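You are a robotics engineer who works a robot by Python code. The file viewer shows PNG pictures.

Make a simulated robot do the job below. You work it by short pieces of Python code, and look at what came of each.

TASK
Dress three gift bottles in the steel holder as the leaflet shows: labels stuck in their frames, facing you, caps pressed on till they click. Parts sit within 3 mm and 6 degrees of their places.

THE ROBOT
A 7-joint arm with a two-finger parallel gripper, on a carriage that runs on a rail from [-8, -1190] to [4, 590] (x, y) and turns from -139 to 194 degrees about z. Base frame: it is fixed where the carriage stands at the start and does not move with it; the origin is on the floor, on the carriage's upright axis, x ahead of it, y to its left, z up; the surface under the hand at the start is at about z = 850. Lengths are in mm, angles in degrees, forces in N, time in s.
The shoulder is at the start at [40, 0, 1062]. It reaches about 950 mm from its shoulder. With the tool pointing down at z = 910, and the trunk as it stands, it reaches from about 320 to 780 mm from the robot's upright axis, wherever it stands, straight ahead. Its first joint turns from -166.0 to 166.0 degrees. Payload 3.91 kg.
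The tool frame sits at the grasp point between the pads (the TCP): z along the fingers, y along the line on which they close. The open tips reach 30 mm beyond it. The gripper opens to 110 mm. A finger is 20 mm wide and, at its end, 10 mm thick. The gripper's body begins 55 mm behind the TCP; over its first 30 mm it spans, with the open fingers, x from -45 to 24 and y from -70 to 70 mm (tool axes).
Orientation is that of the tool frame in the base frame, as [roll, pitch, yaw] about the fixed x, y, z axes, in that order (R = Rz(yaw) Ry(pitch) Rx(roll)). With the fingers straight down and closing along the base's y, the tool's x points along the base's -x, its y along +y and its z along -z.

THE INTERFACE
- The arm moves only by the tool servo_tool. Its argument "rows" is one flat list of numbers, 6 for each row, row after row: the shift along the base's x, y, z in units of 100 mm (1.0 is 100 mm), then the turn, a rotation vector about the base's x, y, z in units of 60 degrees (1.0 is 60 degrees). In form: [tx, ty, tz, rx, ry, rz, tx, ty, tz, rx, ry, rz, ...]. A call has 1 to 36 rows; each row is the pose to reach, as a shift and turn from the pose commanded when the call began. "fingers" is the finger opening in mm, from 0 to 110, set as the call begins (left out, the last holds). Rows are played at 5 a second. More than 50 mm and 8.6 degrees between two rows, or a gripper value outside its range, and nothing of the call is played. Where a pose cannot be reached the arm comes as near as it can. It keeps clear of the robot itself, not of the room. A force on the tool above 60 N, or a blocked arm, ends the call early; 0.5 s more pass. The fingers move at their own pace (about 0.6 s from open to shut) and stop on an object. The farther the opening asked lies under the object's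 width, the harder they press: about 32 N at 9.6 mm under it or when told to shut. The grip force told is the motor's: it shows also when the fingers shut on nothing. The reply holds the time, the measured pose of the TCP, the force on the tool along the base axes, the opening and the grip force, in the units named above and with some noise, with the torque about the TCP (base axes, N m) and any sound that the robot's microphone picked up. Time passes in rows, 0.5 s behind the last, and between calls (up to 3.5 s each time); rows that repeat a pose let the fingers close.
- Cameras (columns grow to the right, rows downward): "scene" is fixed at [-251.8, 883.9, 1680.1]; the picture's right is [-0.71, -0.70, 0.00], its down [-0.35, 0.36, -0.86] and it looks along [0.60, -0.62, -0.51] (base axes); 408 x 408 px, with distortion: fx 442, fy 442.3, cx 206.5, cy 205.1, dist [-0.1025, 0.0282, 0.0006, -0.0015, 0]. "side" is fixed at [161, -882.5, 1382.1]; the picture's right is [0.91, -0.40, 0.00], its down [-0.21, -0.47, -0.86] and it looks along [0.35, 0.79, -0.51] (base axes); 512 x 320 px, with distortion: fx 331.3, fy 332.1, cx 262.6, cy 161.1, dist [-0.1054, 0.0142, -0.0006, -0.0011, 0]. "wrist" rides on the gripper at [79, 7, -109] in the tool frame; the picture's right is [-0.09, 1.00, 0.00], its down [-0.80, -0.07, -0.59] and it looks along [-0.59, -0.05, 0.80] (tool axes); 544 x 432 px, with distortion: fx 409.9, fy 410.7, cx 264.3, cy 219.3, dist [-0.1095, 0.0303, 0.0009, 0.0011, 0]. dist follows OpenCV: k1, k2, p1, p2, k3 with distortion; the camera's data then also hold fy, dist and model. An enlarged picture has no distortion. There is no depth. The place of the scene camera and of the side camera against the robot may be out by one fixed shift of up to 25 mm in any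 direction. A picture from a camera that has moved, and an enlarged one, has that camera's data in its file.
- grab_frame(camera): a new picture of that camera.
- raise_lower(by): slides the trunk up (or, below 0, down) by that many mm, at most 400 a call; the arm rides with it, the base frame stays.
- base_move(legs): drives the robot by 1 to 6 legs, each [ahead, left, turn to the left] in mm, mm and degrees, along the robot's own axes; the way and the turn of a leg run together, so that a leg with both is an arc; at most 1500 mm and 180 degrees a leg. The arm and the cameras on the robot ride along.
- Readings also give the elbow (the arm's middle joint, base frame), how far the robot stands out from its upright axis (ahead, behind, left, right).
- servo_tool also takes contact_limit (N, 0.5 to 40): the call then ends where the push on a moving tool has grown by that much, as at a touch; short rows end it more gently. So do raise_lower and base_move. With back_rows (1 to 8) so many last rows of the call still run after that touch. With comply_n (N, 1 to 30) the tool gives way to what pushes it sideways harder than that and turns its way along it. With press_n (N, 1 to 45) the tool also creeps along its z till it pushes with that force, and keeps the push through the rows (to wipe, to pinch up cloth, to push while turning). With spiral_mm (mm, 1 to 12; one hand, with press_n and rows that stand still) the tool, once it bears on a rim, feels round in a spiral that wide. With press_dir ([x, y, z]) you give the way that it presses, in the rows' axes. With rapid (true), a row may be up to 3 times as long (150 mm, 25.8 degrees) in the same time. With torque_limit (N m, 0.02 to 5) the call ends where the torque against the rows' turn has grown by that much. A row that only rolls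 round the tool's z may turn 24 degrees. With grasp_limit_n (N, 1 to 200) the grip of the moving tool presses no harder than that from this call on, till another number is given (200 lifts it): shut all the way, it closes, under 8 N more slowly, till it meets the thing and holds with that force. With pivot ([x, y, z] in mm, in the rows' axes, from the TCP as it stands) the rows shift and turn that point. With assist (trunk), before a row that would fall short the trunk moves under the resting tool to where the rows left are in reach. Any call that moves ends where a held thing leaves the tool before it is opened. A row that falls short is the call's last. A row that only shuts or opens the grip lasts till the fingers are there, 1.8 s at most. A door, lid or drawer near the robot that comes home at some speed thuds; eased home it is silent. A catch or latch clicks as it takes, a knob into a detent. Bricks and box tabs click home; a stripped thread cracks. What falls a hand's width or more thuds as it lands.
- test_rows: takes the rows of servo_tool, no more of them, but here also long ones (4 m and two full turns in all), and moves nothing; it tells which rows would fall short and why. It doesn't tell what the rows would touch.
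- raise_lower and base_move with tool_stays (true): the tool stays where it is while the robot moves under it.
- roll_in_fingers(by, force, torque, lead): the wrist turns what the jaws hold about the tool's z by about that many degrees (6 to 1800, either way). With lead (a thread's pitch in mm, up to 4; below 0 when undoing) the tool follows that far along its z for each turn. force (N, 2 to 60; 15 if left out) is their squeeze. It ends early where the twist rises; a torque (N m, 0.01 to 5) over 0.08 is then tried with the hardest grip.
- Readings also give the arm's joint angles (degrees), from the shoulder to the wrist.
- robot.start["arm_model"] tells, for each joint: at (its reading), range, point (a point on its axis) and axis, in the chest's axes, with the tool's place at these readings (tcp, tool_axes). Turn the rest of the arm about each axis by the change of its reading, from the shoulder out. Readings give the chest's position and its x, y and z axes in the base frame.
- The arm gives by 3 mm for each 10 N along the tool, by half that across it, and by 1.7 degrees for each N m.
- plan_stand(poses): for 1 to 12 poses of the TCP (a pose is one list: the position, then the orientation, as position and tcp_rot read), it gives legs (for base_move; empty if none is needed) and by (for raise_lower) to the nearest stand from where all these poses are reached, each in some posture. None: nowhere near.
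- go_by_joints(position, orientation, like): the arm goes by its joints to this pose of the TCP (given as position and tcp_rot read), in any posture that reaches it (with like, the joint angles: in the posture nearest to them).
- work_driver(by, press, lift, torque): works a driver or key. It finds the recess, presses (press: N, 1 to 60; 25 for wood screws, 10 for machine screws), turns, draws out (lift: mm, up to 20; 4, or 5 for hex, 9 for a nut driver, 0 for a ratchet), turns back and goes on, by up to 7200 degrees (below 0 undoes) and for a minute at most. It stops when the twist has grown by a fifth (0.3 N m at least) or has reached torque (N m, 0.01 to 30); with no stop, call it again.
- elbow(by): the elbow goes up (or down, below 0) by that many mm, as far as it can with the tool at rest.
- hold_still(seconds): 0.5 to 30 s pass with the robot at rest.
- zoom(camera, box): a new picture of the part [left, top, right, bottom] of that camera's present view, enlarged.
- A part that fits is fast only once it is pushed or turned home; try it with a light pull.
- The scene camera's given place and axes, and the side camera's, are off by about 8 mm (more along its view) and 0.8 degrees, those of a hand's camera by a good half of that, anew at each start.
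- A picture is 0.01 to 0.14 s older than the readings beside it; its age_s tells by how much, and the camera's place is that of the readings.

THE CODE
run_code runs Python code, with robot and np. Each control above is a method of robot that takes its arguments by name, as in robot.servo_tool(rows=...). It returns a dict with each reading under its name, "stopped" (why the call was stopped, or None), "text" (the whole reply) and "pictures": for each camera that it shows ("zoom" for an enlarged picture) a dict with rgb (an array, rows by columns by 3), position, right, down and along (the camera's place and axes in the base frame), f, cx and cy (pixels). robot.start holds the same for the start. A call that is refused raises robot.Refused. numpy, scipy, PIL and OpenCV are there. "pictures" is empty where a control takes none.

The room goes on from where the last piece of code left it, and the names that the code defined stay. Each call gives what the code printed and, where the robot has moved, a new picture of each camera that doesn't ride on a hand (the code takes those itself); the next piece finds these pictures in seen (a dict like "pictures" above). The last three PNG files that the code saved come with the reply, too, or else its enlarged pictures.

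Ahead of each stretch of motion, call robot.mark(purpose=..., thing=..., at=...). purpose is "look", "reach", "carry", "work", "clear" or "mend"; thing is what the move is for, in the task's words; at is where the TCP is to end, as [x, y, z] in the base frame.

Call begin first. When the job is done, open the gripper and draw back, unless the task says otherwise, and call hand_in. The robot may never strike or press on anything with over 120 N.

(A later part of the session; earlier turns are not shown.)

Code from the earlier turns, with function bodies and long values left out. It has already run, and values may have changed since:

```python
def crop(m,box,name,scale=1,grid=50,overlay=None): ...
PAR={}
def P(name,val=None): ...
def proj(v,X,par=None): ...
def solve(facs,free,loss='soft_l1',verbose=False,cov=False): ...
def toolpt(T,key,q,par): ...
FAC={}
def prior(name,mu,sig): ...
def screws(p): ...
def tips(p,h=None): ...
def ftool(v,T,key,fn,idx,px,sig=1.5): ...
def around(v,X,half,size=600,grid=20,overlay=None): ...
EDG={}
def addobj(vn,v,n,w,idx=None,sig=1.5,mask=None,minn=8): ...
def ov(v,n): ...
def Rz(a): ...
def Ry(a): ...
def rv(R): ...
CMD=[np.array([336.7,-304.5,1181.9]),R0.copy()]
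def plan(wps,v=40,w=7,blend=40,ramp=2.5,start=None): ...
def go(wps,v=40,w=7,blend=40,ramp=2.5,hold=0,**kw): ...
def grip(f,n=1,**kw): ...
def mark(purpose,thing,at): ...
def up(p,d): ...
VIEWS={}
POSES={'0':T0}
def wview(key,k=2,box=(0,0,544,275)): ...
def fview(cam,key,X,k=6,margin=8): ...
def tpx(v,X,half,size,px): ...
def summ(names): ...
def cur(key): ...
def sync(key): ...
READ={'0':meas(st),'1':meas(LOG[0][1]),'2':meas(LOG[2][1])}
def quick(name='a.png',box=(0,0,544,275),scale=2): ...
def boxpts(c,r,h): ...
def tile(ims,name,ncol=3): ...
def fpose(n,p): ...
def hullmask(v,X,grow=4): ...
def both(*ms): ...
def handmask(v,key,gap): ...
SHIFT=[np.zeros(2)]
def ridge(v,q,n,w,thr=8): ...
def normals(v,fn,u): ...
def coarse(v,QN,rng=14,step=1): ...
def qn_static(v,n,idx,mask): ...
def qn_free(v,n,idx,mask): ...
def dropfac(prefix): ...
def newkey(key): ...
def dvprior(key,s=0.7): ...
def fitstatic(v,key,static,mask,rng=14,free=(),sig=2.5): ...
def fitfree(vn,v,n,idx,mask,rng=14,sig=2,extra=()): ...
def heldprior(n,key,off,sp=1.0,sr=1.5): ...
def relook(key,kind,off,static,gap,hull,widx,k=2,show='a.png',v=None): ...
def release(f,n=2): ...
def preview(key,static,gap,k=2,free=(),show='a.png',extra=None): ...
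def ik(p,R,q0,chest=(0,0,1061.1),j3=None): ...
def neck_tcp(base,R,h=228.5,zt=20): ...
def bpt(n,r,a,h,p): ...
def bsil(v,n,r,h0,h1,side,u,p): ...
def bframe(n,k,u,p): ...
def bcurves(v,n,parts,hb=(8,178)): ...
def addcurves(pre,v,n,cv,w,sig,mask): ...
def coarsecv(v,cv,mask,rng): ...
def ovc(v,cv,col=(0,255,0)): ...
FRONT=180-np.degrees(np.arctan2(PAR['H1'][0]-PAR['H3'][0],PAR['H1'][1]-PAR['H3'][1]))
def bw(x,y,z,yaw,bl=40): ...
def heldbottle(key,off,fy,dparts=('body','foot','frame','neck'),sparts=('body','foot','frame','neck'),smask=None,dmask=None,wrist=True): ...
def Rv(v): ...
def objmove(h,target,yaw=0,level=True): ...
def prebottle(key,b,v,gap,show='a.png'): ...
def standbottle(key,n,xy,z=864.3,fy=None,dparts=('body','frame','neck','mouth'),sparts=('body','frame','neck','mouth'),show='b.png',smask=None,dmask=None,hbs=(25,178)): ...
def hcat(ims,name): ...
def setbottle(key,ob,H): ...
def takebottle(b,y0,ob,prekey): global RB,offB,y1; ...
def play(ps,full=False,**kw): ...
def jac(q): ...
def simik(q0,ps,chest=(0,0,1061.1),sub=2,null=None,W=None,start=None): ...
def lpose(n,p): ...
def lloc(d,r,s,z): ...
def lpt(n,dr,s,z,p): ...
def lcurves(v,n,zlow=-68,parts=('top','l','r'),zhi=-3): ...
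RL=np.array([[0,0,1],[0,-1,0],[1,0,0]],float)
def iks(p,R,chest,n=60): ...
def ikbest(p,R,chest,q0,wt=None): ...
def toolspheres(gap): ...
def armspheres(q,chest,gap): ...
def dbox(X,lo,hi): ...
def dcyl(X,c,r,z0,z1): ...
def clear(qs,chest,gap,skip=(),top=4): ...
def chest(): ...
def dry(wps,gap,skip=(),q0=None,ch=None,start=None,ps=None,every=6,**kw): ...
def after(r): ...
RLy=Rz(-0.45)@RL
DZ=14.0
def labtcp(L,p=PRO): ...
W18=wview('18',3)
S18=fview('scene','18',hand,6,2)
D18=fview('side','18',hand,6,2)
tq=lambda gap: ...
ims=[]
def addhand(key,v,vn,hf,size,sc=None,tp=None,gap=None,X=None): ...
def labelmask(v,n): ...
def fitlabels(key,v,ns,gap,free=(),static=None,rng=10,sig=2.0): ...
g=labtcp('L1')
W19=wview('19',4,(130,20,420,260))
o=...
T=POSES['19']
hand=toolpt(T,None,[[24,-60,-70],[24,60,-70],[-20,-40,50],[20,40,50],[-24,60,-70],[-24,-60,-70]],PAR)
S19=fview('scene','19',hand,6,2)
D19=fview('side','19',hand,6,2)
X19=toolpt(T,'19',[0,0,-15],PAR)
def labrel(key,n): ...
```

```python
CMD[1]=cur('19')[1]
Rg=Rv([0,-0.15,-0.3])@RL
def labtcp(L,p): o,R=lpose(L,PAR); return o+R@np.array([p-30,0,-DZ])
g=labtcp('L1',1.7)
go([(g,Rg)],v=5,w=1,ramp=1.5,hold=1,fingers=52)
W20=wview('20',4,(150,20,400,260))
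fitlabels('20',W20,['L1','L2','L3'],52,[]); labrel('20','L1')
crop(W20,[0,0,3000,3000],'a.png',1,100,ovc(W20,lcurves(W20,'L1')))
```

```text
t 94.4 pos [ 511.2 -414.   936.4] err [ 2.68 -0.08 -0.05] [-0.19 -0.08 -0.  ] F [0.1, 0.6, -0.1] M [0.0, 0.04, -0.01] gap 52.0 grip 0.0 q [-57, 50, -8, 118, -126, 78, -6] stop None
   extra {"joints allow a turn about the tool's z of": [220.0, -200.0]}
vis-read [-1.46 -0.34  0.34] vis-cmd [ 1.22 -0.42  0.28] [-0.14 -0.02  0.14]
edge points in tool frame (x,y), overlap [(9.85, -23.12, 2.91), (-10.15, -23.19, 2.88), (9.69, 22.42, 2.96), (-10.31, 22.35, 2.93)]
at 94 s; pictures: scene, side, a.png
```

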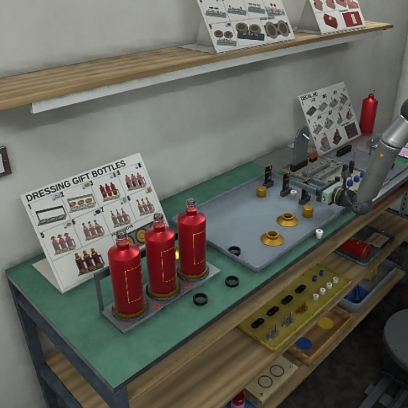

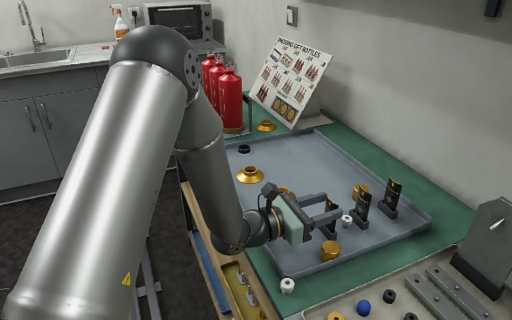

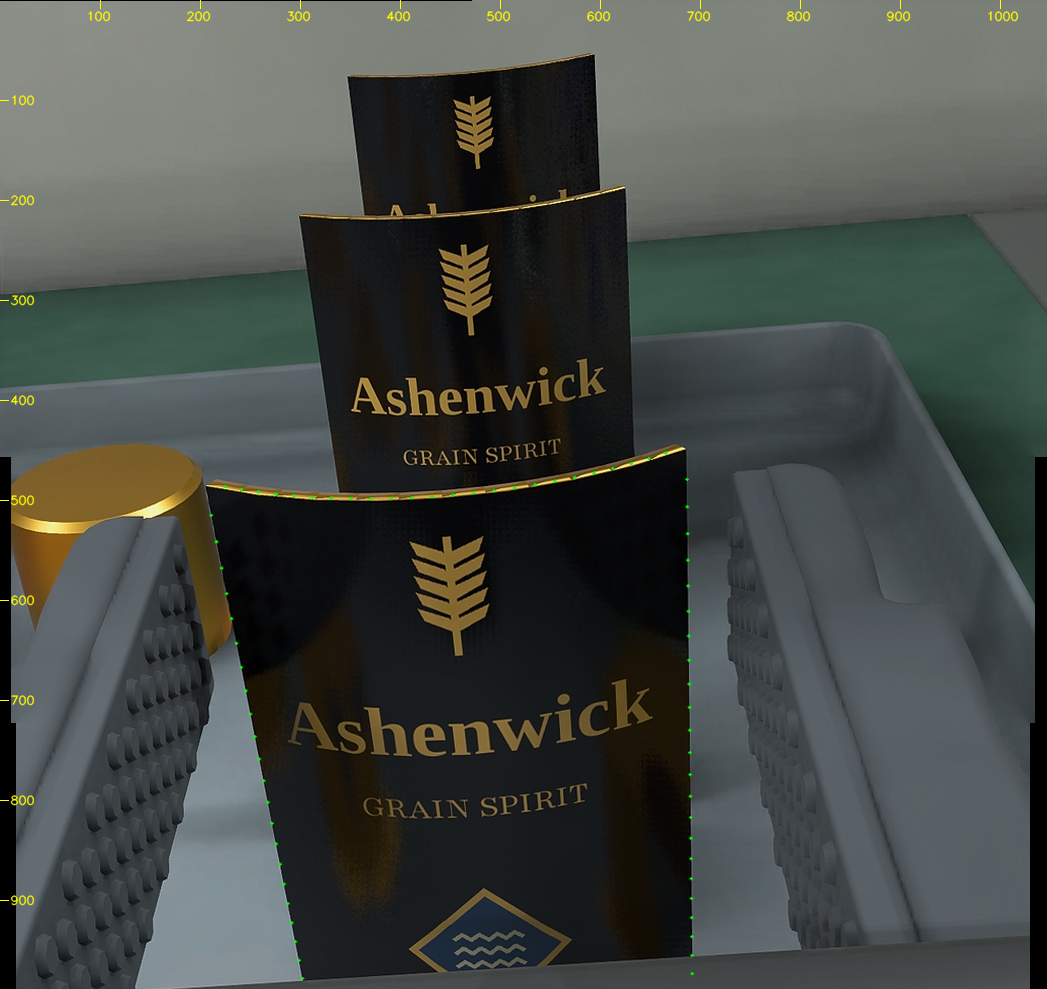

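```python
sync('20')
go([(g,Rg)],v=5,w=1,ramp=1,hold=1)
W21=wview('21',4,(150,20,400,260))
fitlabels('21',W21,['L1','L2','L3'],52,[]); labrel('21','L1')
```

```text
sync [ 1.22 -0.42  0.28] [-0.14 -0.02  0.14]
t 95.1 pos [ 509.4 -412.8  937. ] err [0.88 1.12 0.55] [-0.12 -0.01 -0.  ] F [-1.0, 0.3, -0.9] M [-0.02, 0.02, -0.01] gap 52.0 grip 0.0 q [-57, 50, -8, 118, -126, 78, -6] stop None
   extra {"joints allow a turn about the tool's z of": [220.0, -190.0]}
vis-read [-0.49 -0.75 -0.13] vis-cmd [0.39 0.38 0.42] [-0.09  0.    0.16]
edge points in tool frame (x,y), overlap [(9.7, -22.33, 2.08), (-10.3, -22.38, 2.04), (9.58, 23.21, 2.14), (-10.42, 23.16, 2.1)]
at 95 s; pictures: scene, side, 369_zoom.png, 370_zoom.png, 371_zoom.png
```

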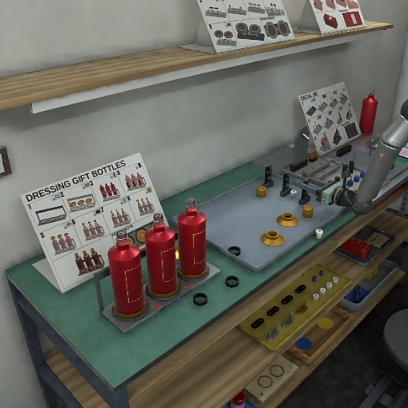

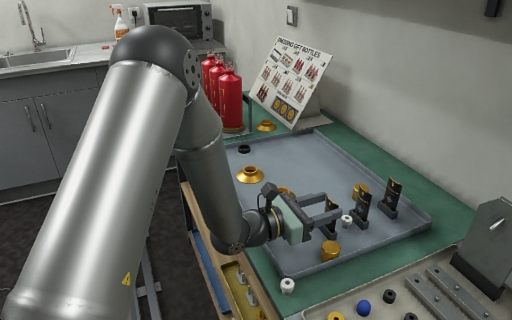

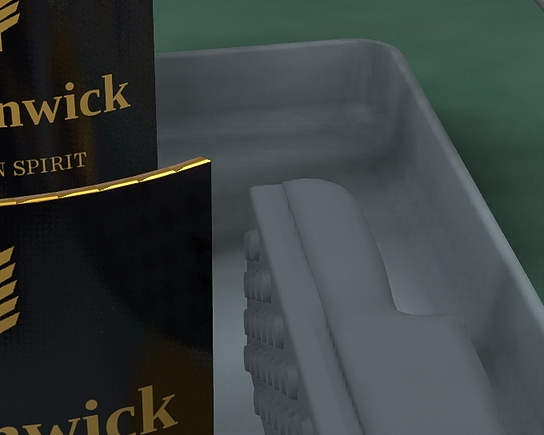

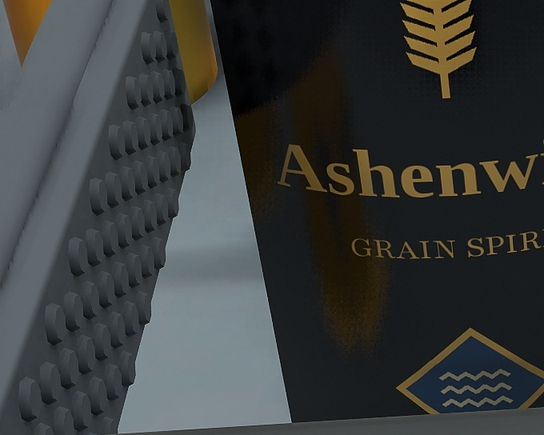

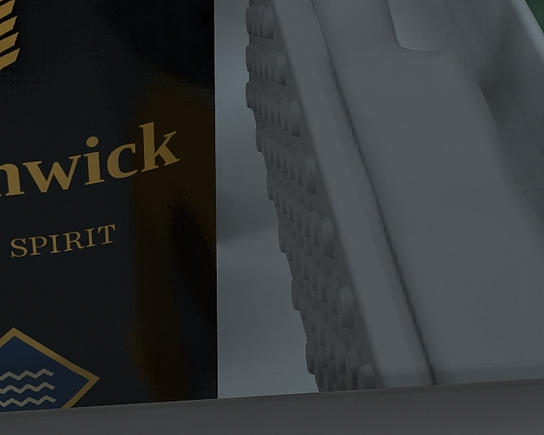

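```python
r=grip(42,2,grasp_limit_n=6)
W22=wview('22',4,(150,20,400,260))
def heldlabel(key,v,init,gap,static=(),show='a.png'):
    n='Lh'+key; P('x_'+n,init); init=np.array(init,float)
    FAC['p_'+n]=prior('x_'+n,init,[3,3,1.0,2,2,3])
    m=handmask(v,key,gap); cv=lcurves(v,n)
    for w in (7,4,3):
        addcurves('l_W%s_%s'%(key,n),v,n,cv,w,2,m); solve(list(FAC.values()),['x_'+n])
    if show: crop(v,[0,0,3000,3000],show,1,100,ovc(v,cv))
    q=labrel(key,n); print(n,PAR['x_'+n]); return n
fitlabels('22',W22,['L2','L3'],46,[])
n=heldlabel('22',W22,PAR['x_L1'],46); print(PAR['x_L1'])
```

```text
t 96.3 pos [ 509.3 -412.8  937. ] err [0.78 1.12 0.55] [-0.11 -0.01  0.1 ] F [-0.4, -0.1, 0.6] M [0.01, 0.02, 0.0] gap 45.5 grip 7.7 q [-57, 50, -8, 118, -126, 78, -6] stop None
   extra {'mean force': [-0.1, 0.0, 0.23], "joints allow a turn about the tool's z of": [220.0, -190.0]}
vis-read [-0.76 -0.68 -0.  ] vis-cmd [0.02 0.44 0.54] [-0.1   0.    0.13]
edge points in tool frame (x,y), overlap [(9.43, -22.82, 1.96), (-10.57, -22.81, 2.1), (9.47, 22.72, 1.87), (-10.53, 22.74, 2.01)]
Lh22 [ 536.61 -413.49  950.52   -0.14    0.25   -0.07]
[ 536.75 -414.05  950.59    0.05   -0.27   -0.22]
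at 96 s; pictures: scene, side, a.png
```

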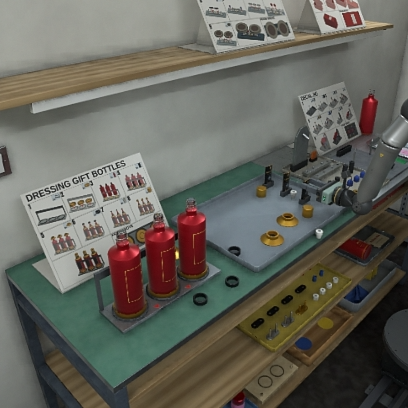

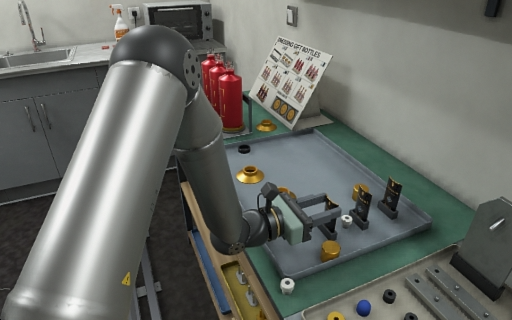

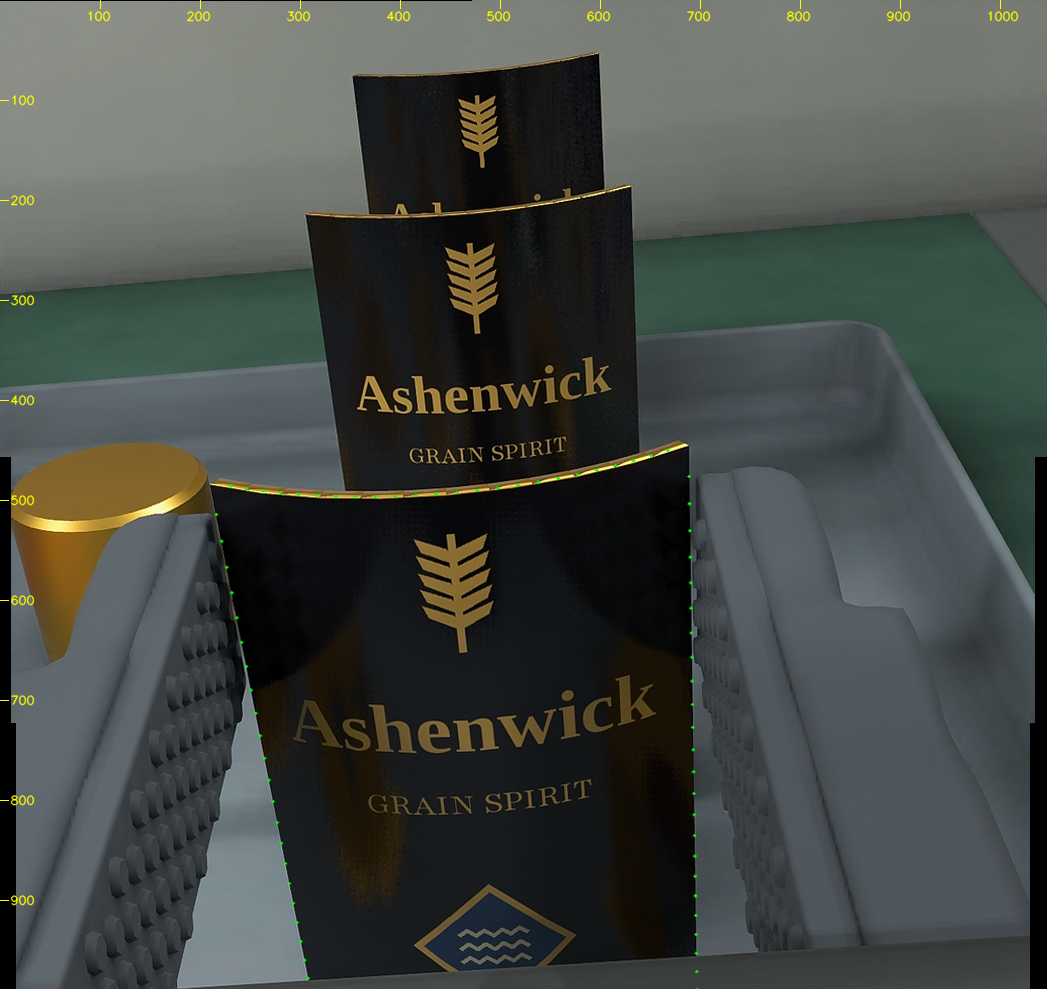

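```python
sync('22'); c=cur('22'); o,R=lpose('Lh22',PAR); relL=(c[1].T@(o-c[0]),c[1].T@R)
def labpose(key):
    c=cur(key); return np.r_[c[0]+c[1]@relL[0],rv(c[1]@relL[1])]
ZT=865+152.4-DZ
mark('carry','label',[458,191.7,ZT])
c=CMD[0].copy()
ps=plan([(up(c,27),Rg)],v=9,ramp=2)[:-1]
ps2=plan([(up(c,50),Rg,20),([425,c[1],ZT],Rg)],v=25,start=ps[-1],ramp=2)
play(ps+ps2)
W23=wview('23',4,(150,20,400,260))
n=heldlabel('23',W23,labpose('23'),46)
```

```text
sync [0.02 0.44 0.54] [-0.1   0.    0.13]
t 99.0 pos [ 423.8 -412.6 1002.9] err [-1.2   0.88 -0.5 ] [-0.12 -0.01  0.1 ] F [0.9, 0.1, -0.1] M [0.01, -0.02, 0.04] gap 45.5 grip 7.4 q [-64, 37, -4, 130, -118, 82, -11] stop None
   extra {"joints allow a turn about the tool's z of": [190.0, -170.0]}
edge points in tool frame (x,y), overlap [(9.36, -22.82, 1.84), (-10.64, -22.88, 1.89), (9.23, 22.72, 1.85), (-10.77, 22.67, 1.89)]
Lh23 [ 452.61 -412.81 1016.42    0.07   -0.02   -0.15]
at 99 s; pictures: scene, side, a.png
```

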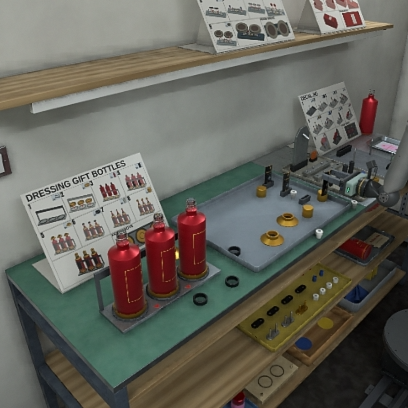

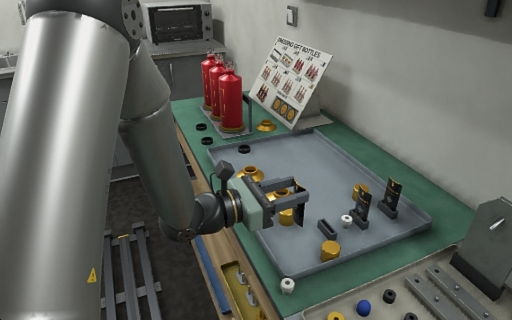

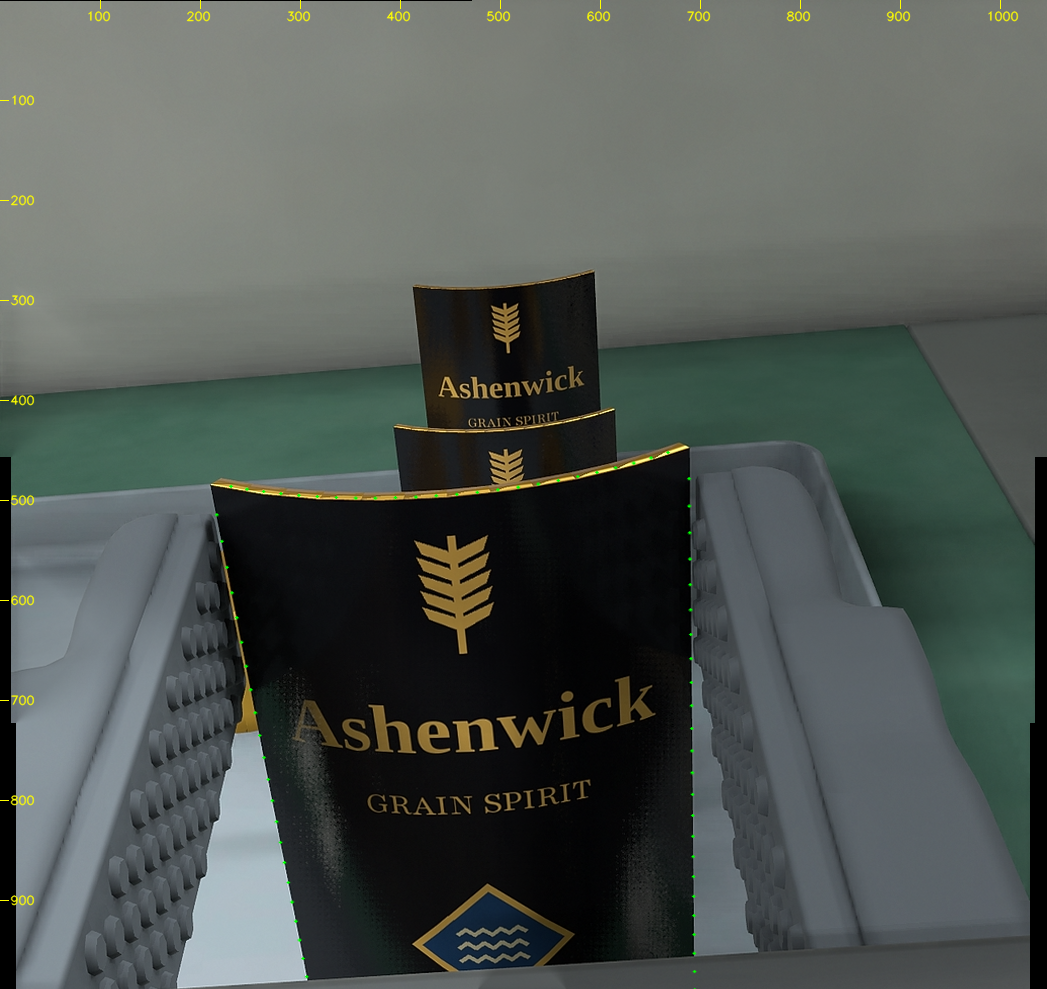

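```python
def drive(dy): return after(robot.base_move(legs=[[0,float(dy),0]]))
r=drive(191.7-cur('23')[0][1])
def facebottle(key,b,gap=46,show='a.png',held=True,fitb=False):
    v=wview(key,3,(95,0,450,260)); m=handmask(v,key,gap)
    lm=None
    if held:
        P('x_Lh'+key,labpose(key)); lm=labelmask(v,'Lh'+key)
    mm=both(m,lm); cv=bcurves(v,b,['body','frame','neck'],(60,178))
    # frame top first (ridge), wide window
    SHIFT[0]=coarsecv(v,cv,mm,16); sh=SHIFT[0]
    for w in (6,4,3):
        addcurves('b_W%s_'%key,v,b,cv,w,2.0,mm); SHIFT[0]=np.zeros(2); solve(list(FAC.values()),['dv_'+key]+(['x_'+b,'f'+b] if fitb and w<6 else []))
    o=ovc(v,cv,(255,0,255))+[(E,(255,255,0)) for k,(vv,E) in EDG.items() if k.startswith('b_W%s_'%key) and k in FAC]
    if held:
        n=heldlabel(key,v,labpose(key),gap,show=None); o+=ovc(v,lcurves(v,n))
    if show: crop(v,[0,0,3000,3000],show,1.2,100,o)
    c=cur(key); print('shift',sh,'vis-read',c[0]-READ[key][0],'vis-cmd',c[0]-CMD[0],rv(c[1]@CMD[1].T)); return v
W24=facebottle('24','Bc')
```

```text
t 102.6 pos [ 430.6  190.8 1004.3] err [0.3  0.17 0.84] [0.03 0.03 0.03] F [-0.6, -0.3, 0.1] M [0.0, 0.01, 0.01] gap 45.5 grip 7.7 q [-64, 37, -4, 130, -118, 82, -11] stop None
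   base [-1.4, -141.1, -0.1] chest [-1.4, -138.1, 1062.5]
edge points in tool frame (x,y), overlap [(9.38, -22.83, 1.75), (-10.62, -22.89, 1.76), (9.24, 22.72, 1.78), (-10.76, 22.66, 1.78)]
Lh24 [ 458.62  189.98 1016.57    0.08   -0.16   -0.37]
shift [-3.  2.] vis-read [-0.18 -0.72 -1.13] vis-cmd [ 0.12 -0.55 -0.29] [ 0.05  0.02 -0.01]
at 103 s; pictures: scene, side, a.png
```

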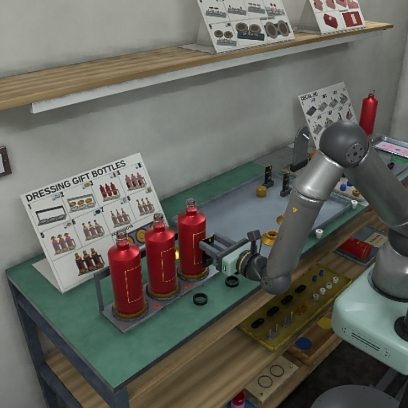

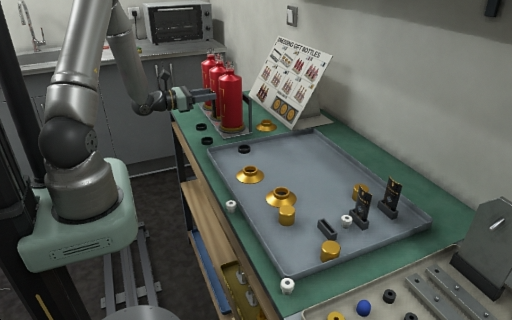

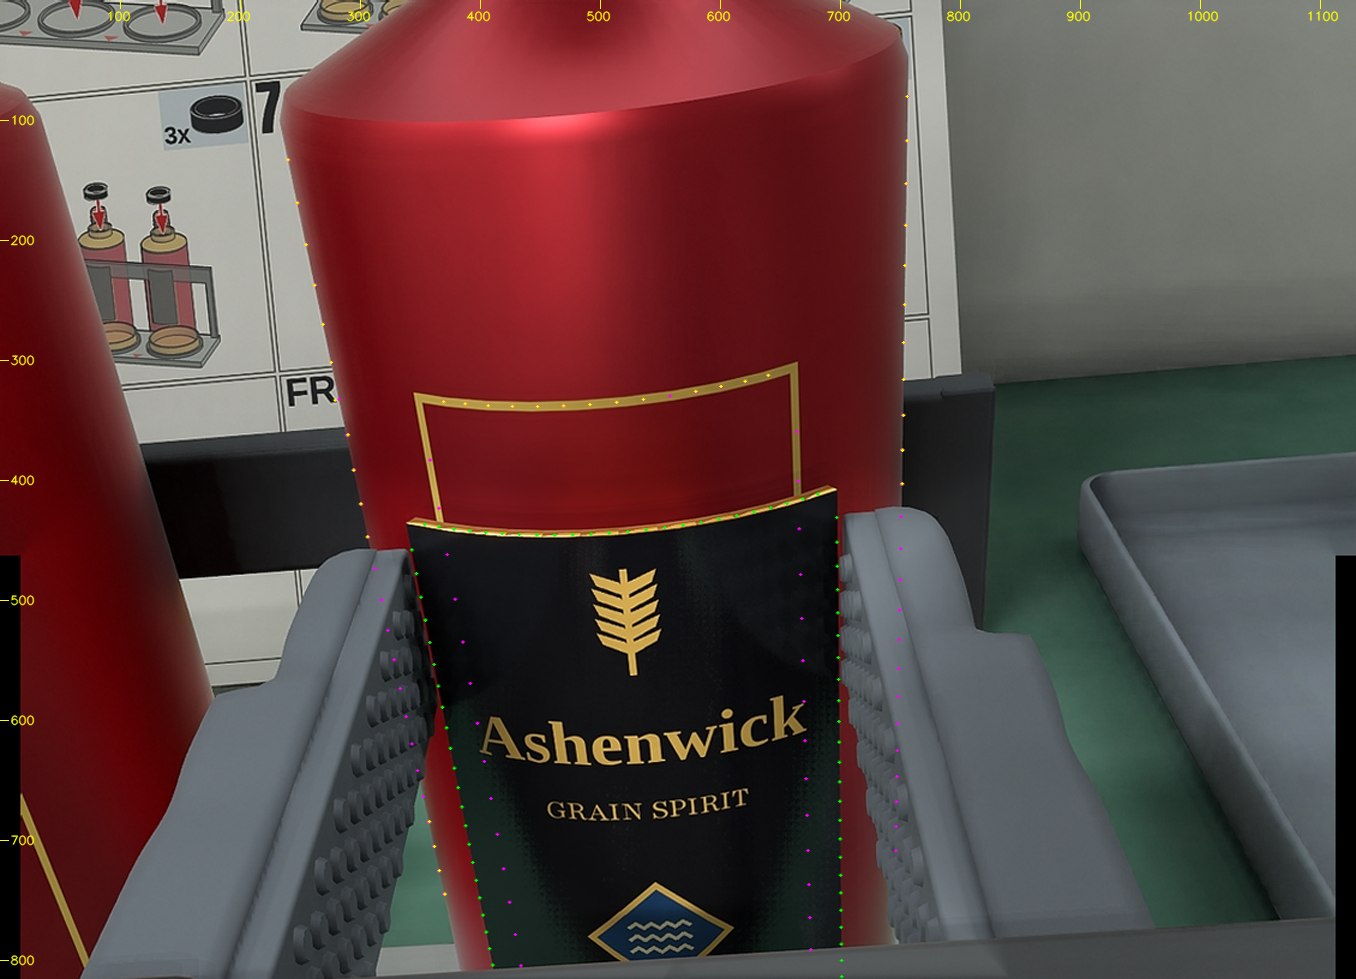

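```python
def labtarget(b,back=0):
    o,R=fpose(b,PAR); R=R@Rz(PAR['f'+b][0]-180); d=PAR['dL']; f=PAR['dF']
    return o+R@np.array([-np.sqrt(d[0]**2-d[1]**2)-back,0,(f[2]+f[3])/2+d[3]/2]),R
def labmove(key,b,back):
    o,R=lpose('Lh'+key,PAR); t,Rt=labtarget(b,back); Q=Rt@R.T; return t+Q@(CMD[0]-o),Q@CMD[1]
def labstatus(key,b):
    o,R=lpose('Lh'+key,PAR); t,Rt=labtarget(b); print('label vs place: top',(o-t)@Rt,'mid',(o+R@[0,0,-48]-t-Rt@[0,0,-48])@Rt,'rot',rv(Rt.T@R))
for n in ('Ba','Bb','Bc'): FAC['p_'+n]=((lambda p,n=n:np.r_[p['x_'+n][3:]/0.03,(p['f'+n]-FRONT)/10]),['x_'+n,'f'+n])
solve(list(FAC.values()),['x_Ba','x_Bb','x_Bc','fBa','fBb','fBc','dv_24']); summ(['x_Ba','x_Bb','x_Bc','fBa','fBb','fBc'])
W24=VIEWS['W24']; n=heldlabel('24',W24,labpose('24'),46,show=None)
sync('24'); c=cur('24'); o,R=lpose('Lh24',PAR); relL=(c[1].T@(o-c[0]),c[1].T@R)
labstatus('24','Bc')
p,R=labmove('24','Bc',3.5)
go([(p,R)],v=9,ramp=2,hold=1)
W25=facebottle('25','Bc'); labstatus('25','Bc')
```

```text
x_Ba [523.12 419.57 864.98  -0.     0.02] [0.4  0.39 0.32 0.09 0.09]
x_Bb [521.88 305.75 865.35  -0.01   0.02] [0.4  0.4  0.36 0.12 0.13]
x_Bc [521.67 191.56 865.33  -0.     0.  ] [0.38 0.42 0.37 0.17 0.13]
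fBa [179.4] [0.28]
fBb [179.72] [0.3]
fBc [179.26] [0.31]
edge points in tool frame (x,y), overlap [(9.38, -22.83, 1.75), (-10.62, -22.89, 1.76), (9.24, 22.72, 1.78), (-10.76, 22.66, 1.78)]
Lh24 [ 458.6   190.   1016.58    0.05   -0.17   -0.36]
sync [ 0.1  -0.54 -0.28] [0.03 0.01 0.  ]
label vs place: top [-28.52  -2.37  -1.28] mid [-28.38  -2.32  -1.27] rot [ 0.05 -0.17  0.38]
t 104.2 pos [ 456.4  192.2 1004.6] err [ 0.99 -0.11  0.06] [ 0.13 -0.06 -0.29] F [0.5, 0.3, -0.8] M [0.02, 0.02, -0.01] gap 45.5 grip 7.8 q [-62, 38, -5, 126, -119, 79, -12] stop None
   extra {"joints allow a turn about the tool's z of": [210.0, -170.0]}
edge points in tool frame (x,y), overlap [(9.38, -22.83, 1.88), (-10.62, -22.88, 1.87), (9.26, 22.72, 1.79), (-10.74, 22.67, 1.79)]
Lh25 [ 484.24  192.5  1017.28    0.05   -0.12   -0.85]
shift [3. 2.] vis-read [-0.3   0.71 -0.7 ] vis-cmd [ 0.69  0.59 -0.64] [ 0.1  -0.1  -0.24]
label vs place: top [-2.92  0.46 -0.57] mid [-2.81  0.51 -0.57] rot [ 0.06 -0.13 -0.11]
at 104 s; pictures: scene, side, a.png
```

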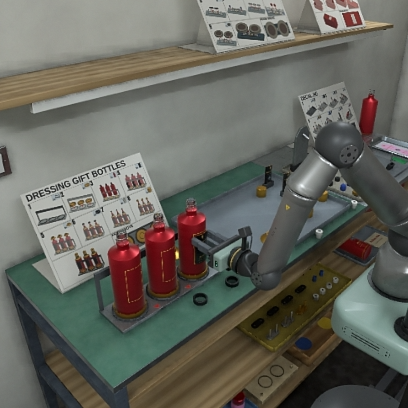

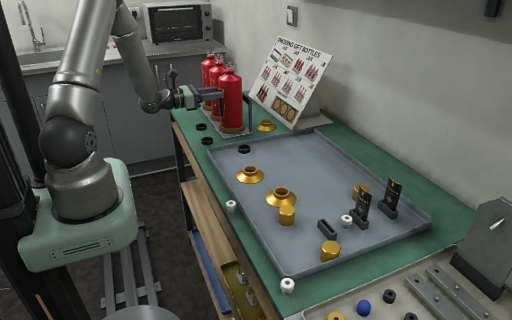

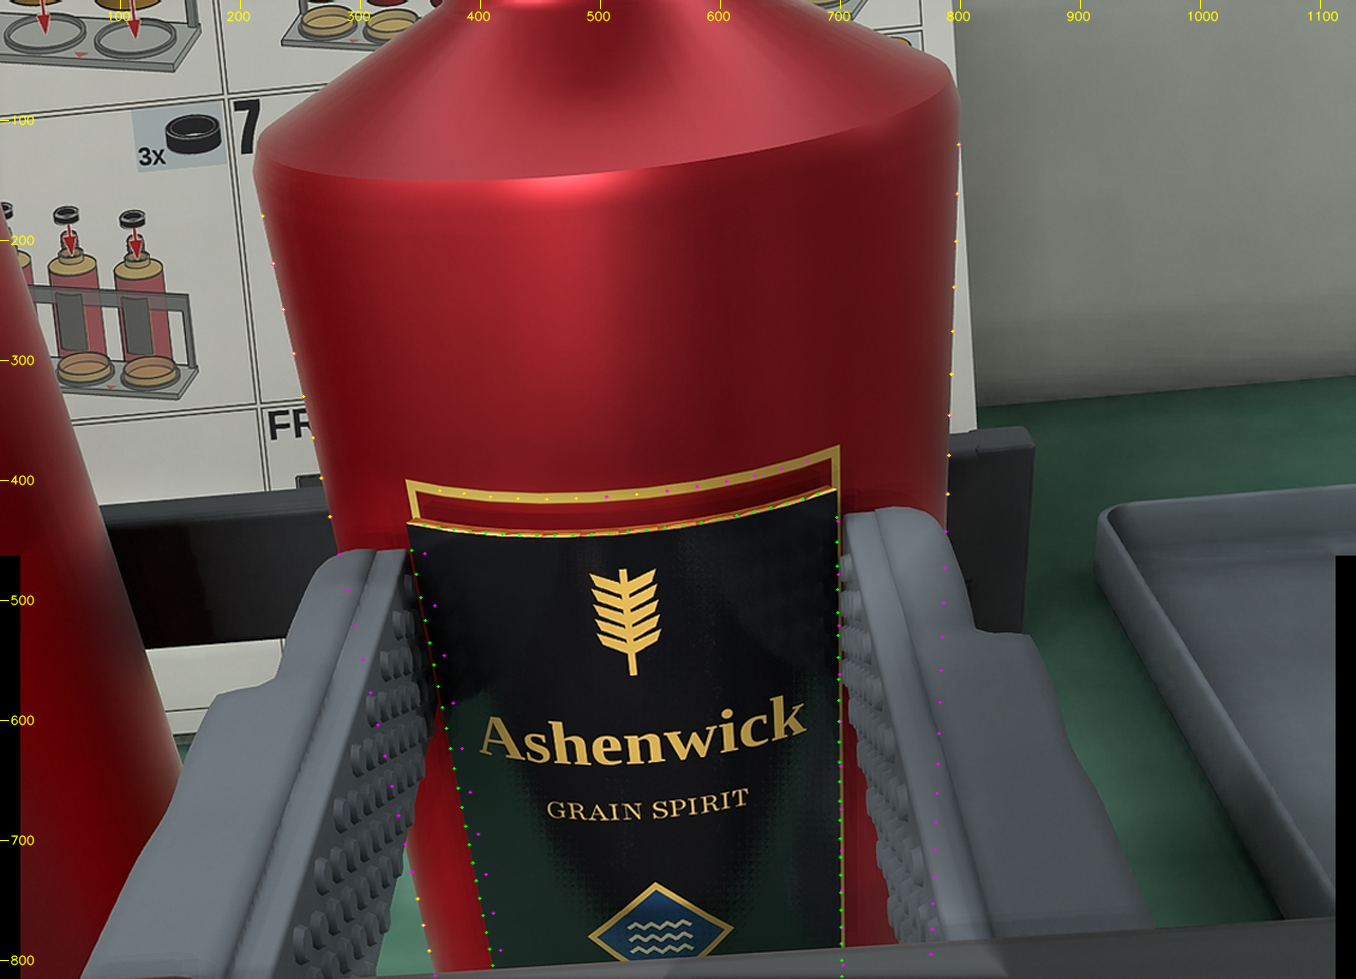

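```python
sync('25')
def railx(y): return 566.0+(y-128)*(567.9-566.0)/355
print([PAR['pt_'+n] for n in ('rf_r','rf_l')])
def presspath(key,b,over=2.5,dz=0):
    p0,R0_=labmove(key,b,0); p0=p0+[0,0,dz]; o=PAR['x_'+b][:3]; piv=o+[39,0,0]
    rx=np.interp(o[1],[PAR['pt_rf_r'][1],PAR['pt_rf_l'][1]],[PAR['pt_rf_r'][0],PAR['pt_rf_l'][0]])
    phi=np.degrees((rx-o[0]-40)/121.5); print('lean',phi)
    def at(f,ex=0): Q=Ry(f); return (piv+Q@(p0-piv)+ex*(Q@R0_)[:,2],Q@R0_)
    return at,phi
at,phi=presspath('25','Bc')
mark('work','label',at(phi)[0])
mid=((CMD[0]+at(0)[0])/2,at(0)[1])
ps=[mid,at(0),at(phi/3,.3),at(2*phi/3,.5),at(phi,.5),at(phi,1.8),at(phi,3),at(phi,3),at(phi,3)]
r=play(ps,full=True,contact_limit=16)
XX=boxpts([500,191,855],65,200); S26=fview('scene','26',XX,6,0); D26=fview('side','26',XX,6,0)
W26=wview('26',3,(95,0,450,260))
crop(W26,[0,0,3000,3000],'a.png',1,100)
hcat([crop(v,[0,0,3000,3000],None,1000/v['rgb'].shape[0],0,ovc(v,bcurves(v,'Bc',['body']))) for v in (S26,D26)],'b.png')
```

```text
sync [ 0.69  0.59 -0.64] [ 0.1  -0.1  -0.24]
[array([565.93, 128.44, 986.51]), array([568.13, 483.59, 986.99])]
lean 2.190773100375257
t 106.1 pos [ 464.8  192.7 1009.7] err [-2.58  0.39  1.5 ] [-0.1  -0.23 -0.01] F [-3.8, 0.1, 0.5] M [0.01, -0.04, 0.04] gap 45.5 grip 8.4 q [-61, 36, -5, 126, -120, 76, -14] stop None
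   extra {'mean force': [-4.49, 0.58, 0.78], "joints allow a turn about the tool's z of": [220.0, -170.0]}
time_s: 106.1
position: [464.8, 192.7, 1009.7]
tcp_rot: [170.0, -87.9, 9.4]
force: [-3.8, 0.1, 0.5]
mean force: [-4.49, 0.58, 0.78]
moment: [0.01, -0.04, 0.04]
finger_gap: 45.5
gripper_force: 8.4
joint angles: [-61.0, 36.1, -5.4, 126.3, -120.1, 75.9, -14.0]
elbow: [161.3, 79.6, 1346.9]
joints allow a turn about the tool's z of: [220.0, -170.0]
trunk travel left (down, up): [-507.0, 83.0]
robot x, y, heading: [-1.5, -140.7, -0.1]
stands out: [497.0, 209.0, 939.0, 1263.0]
chest position: [-1.7, -137.7, 1062.5]
chest axes: [[1.0, 0.0017, 0.0004], [-0.0017, 1.0, 0.0], [-0.0004, 0.0, 1.0]]
at 106 s; pictures: scene, side, a.png, b.png
```

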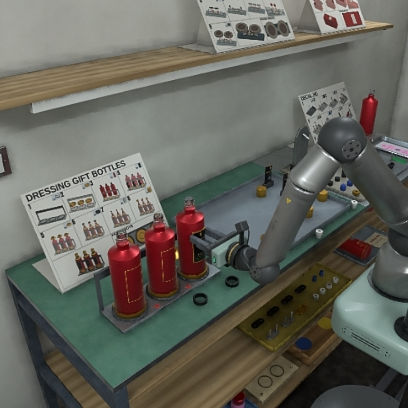

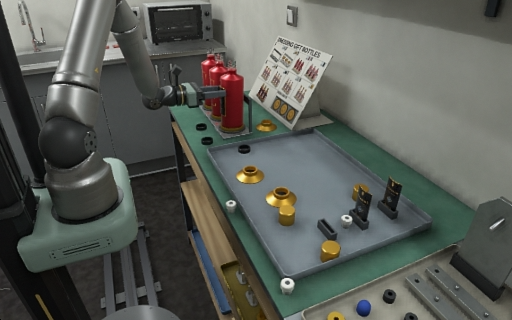

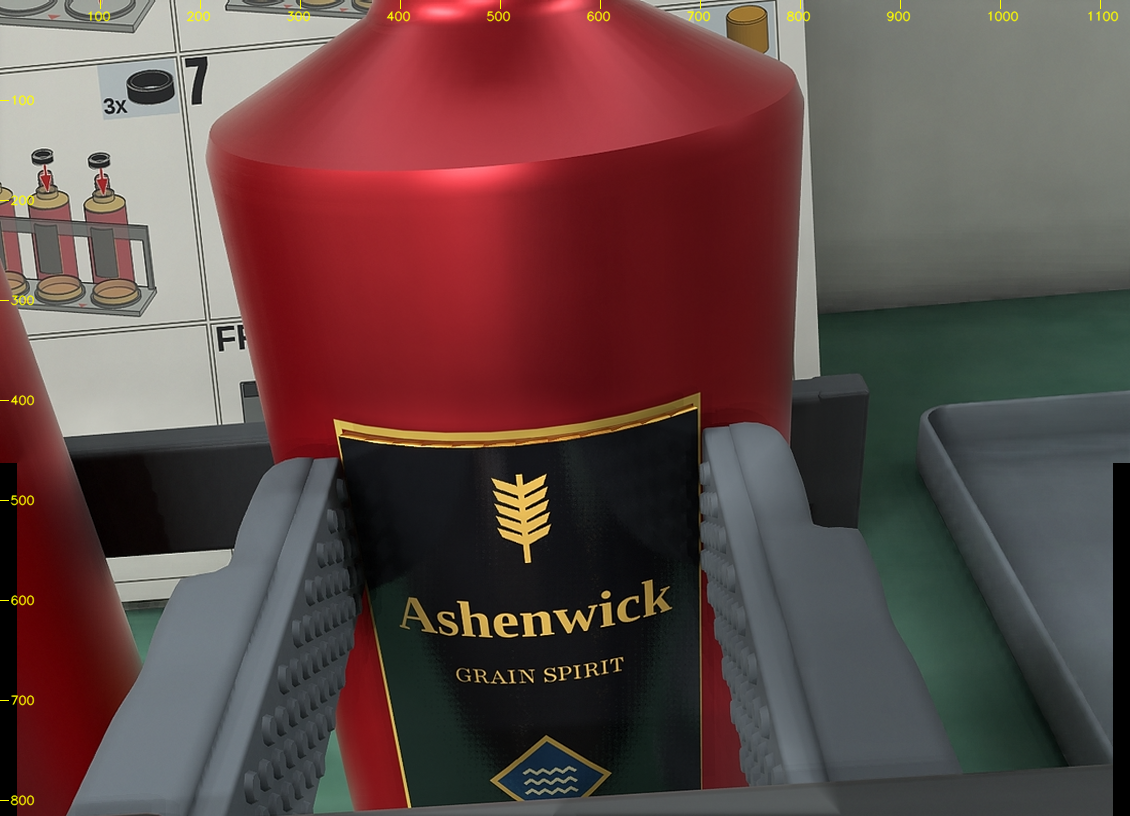

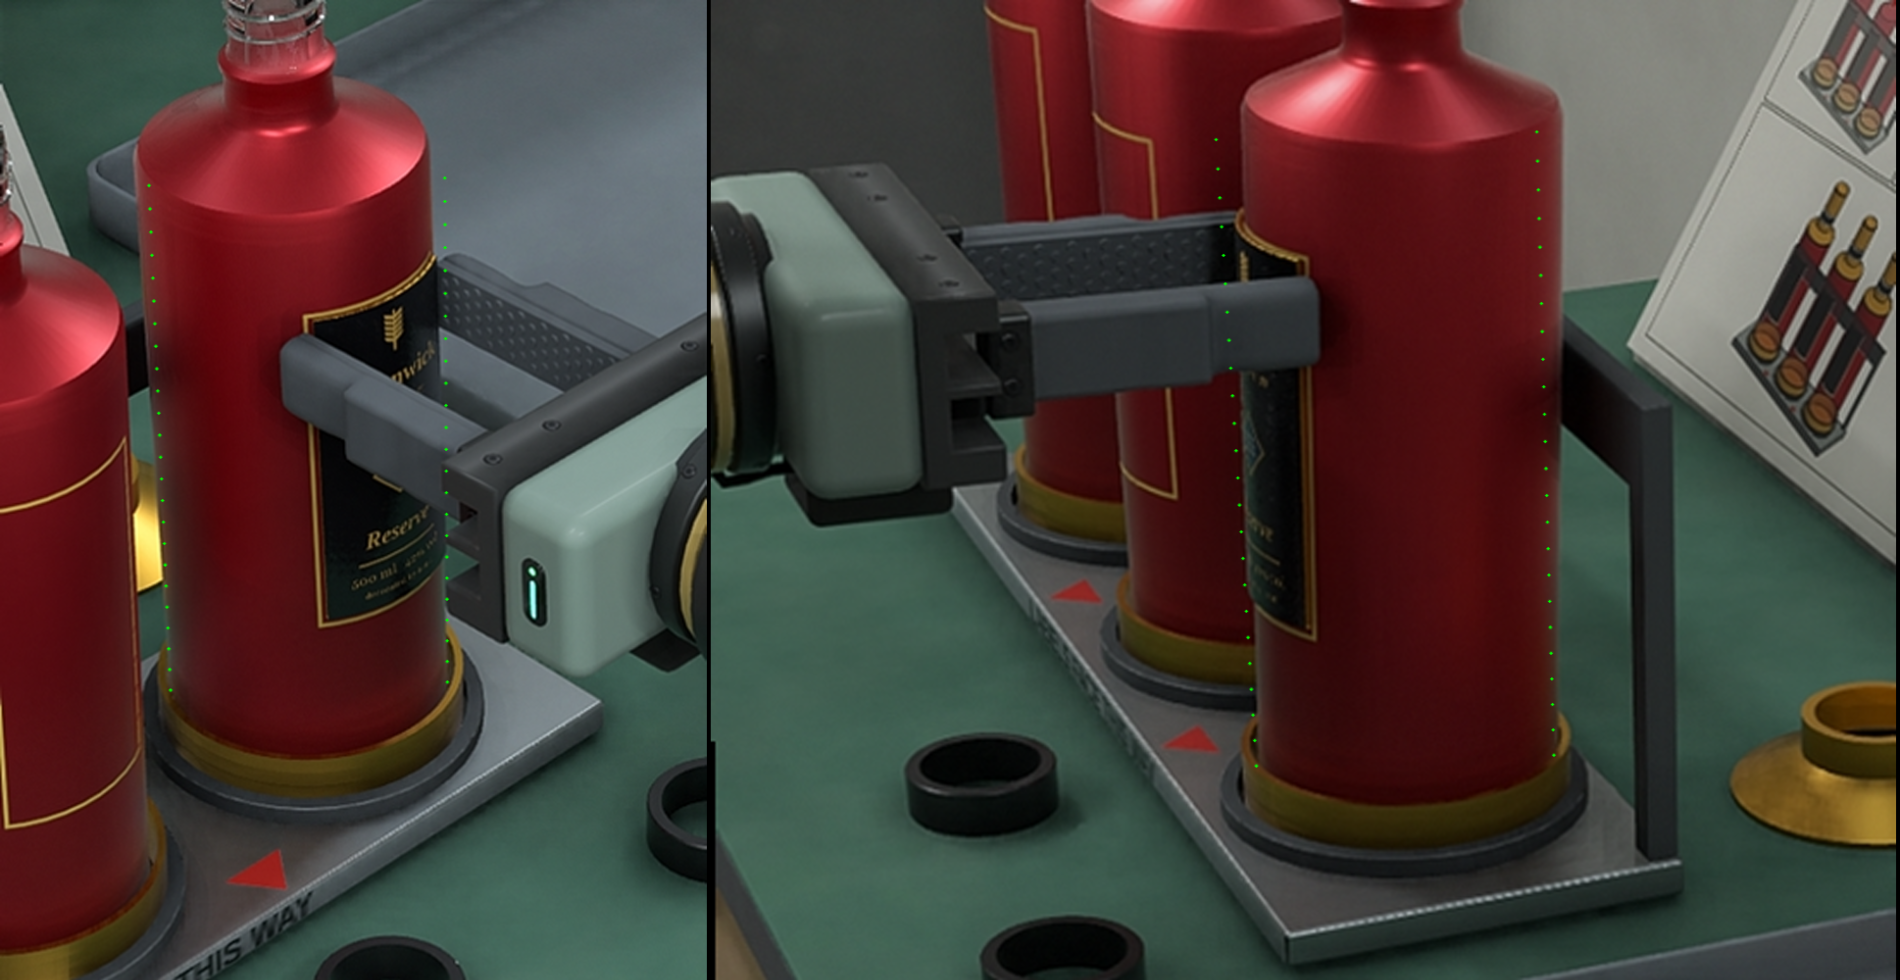

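```python
r=play([at(phi,4.2),at(phi,5.4),at(phi,5.4),at(phi,5.4),at(phi,5.4)],full=True,contact_limit=14)
def leanfit(key,b,S,D,gap=46,show='b.png'):
    n=b+key; P('x_'+n,PAR['x_'+b]); P('f'+n,PAR['f'+b]); FAC['p_'+n]=prior('x_'+n,PAR['x_'+b],[3,3,2,3,4]); 
    return n
z=quick(box=(150,60,400,240),scale=1.5)
```

```text
t 107.5 pos [ 465.   193.1 1009.8] err [-4.77  0.82  1.7 ] [-0.14 -0.23 -0.31] F [-12.7, -1.9, 0.1] M [0.02, -0.05, -0.04] gap 45.5 grip 7.6 q [-61, 36, -5, 126, -120, 76, -14] stop None
   extra {'mean force': [-12.31, -0.95, 0.95], "joints allow a turn about the tool's z of": [220.0, -170.0]}
time_s: 107.5
position: [465.0, 193.1, 1009.8]
tcp_rot: [168.7, -87.9, 10.4]
force: [-12.7, -1.9, 0.1]
mean force: [-12.31, -0.95, 0.95]
moment: [0.02, -0.05, -0.04]
finger_gap: 45.5
gripper_force: 7.6
joint angles: [-60.9, 36.2, -5.4, 126.0, -120.0, 75.9, -14.2]
elbow: [166.2, 84.9, 1346.7]
joints allow a turn about the tool's z of: [220.0, -170.0]
trunk travel left (down, up): [-507.0, 83.0]
robot x, y, heading: [-1.5, -140.7, -0.1]
stands out: [498.0, 209.0, 939.0, 1263.0]
chest position: [-2.6, -138.1, 1062.1]
chest axes: [[1.0, 0.0017, 0.001], [-0.0017, 1.0, 0.0001], [-0.001, -0.0001, 1.0]]
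at 108 s; pictures: scene, side, a.png
```

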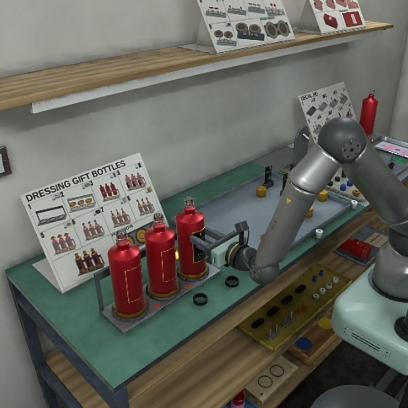

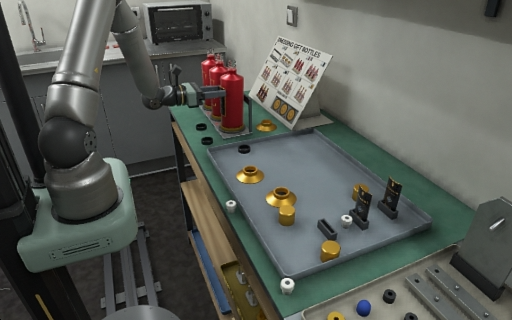

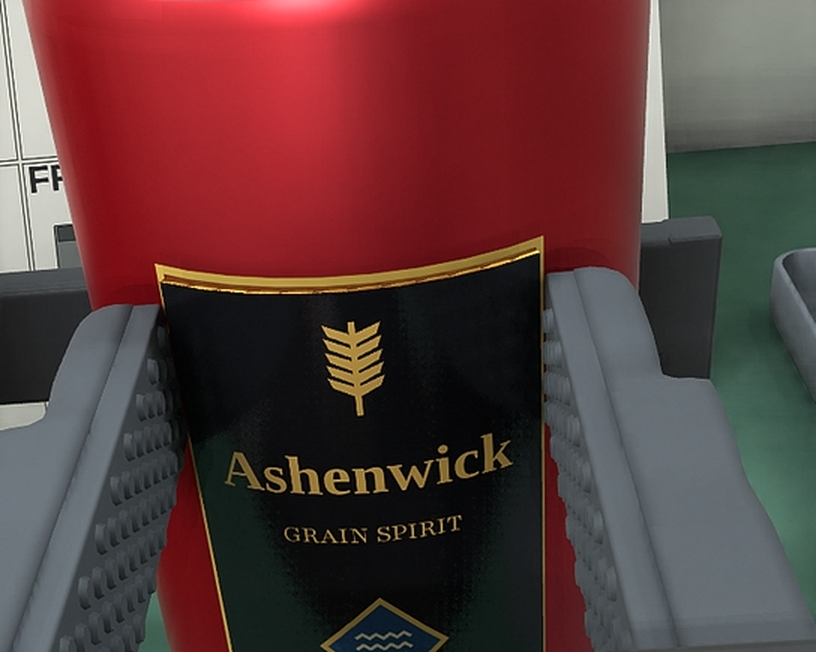

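```python
r=play([at(phi,3),at(phi,1),at(2*phi/3,.5),at(phi/3,.3),at(0),at(0,-1.3),at(0,-2.5),at(0,-2.5),at(0,-2.5)],contact_limit=None) if False else play([at(phi,3),at(phi,1),at(2*phi/3,.5),at(phi/3,.3),at(0),at(0,-1.3),at(0,-2.5),at(0,-2.5),at(0,-2.5)])
z=quick(box=(150,60,400,240),scale=1.5)
def leancheck(key,b,gap=46,dparts=('body1',),show='b.png'):
    if key not in POSES: newkey(key)
    n='B'+b[1]+key
    S,D=None,None
    P('x_'+n,PAR['x_'+b]); P('f'+n,PAR['f'+b]); o=PAR['x_'+b][:3]
    XX=boxpts(o-[8,0,5],50,260); S=fview('scene',key+n,XX,5,0); D=fview('side',key+n,XX,6,0)
    FAC['p_'+n]=prior('x_'+n,PAR['x_'+b],[3,3,0.5,2,3])
    L=[('S',S,('body','neck','mouth')),('D',D,dparts)]
    for w in (6,4,2):
        for vn,v,parts in L: addcurves('b_%s%s_'%(vn,n),v,n,bcurves(v,n,parts,(22,178)),w,1.5,handmask(v,key,gap))
        solve(list(FAC.values()),['x_'+n])
    print(n,PAR['x_'+n],'was',PAR['x_'+b])
    if show: hcat([crop(v,[0,0,3000,3000],None,900/v['rgb'].shape[0],0,ovc(v,bcurves(v,n,parts,(22,178)))) for vn,v,parts in L],show)
leancheck('27','Bc')
```

```text
t 109.4 pos [ 455.6  192.5 1005.6] err [-0.88  0.14  1.06] [-0.16  0.33 -0.11] F [0.5, 0.0, -1.0] M [-0.03, -0.01, -0.02] gap 45.6 grip 7.4 q [-62, 37, -5, 127, -120, 79, -13] stop None
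   extra {'mean force': [0.25, 0.0, 0.04], "joints allow a turn about the tool's z of": [210.0, -170.0]}
Bc27 [521.79 191.19 865.1    0.1    0.12] was [521.67 191.56 865.33  -0.     0.  ]
at 109 s; pictures: scene, side, a.png, b.png
```

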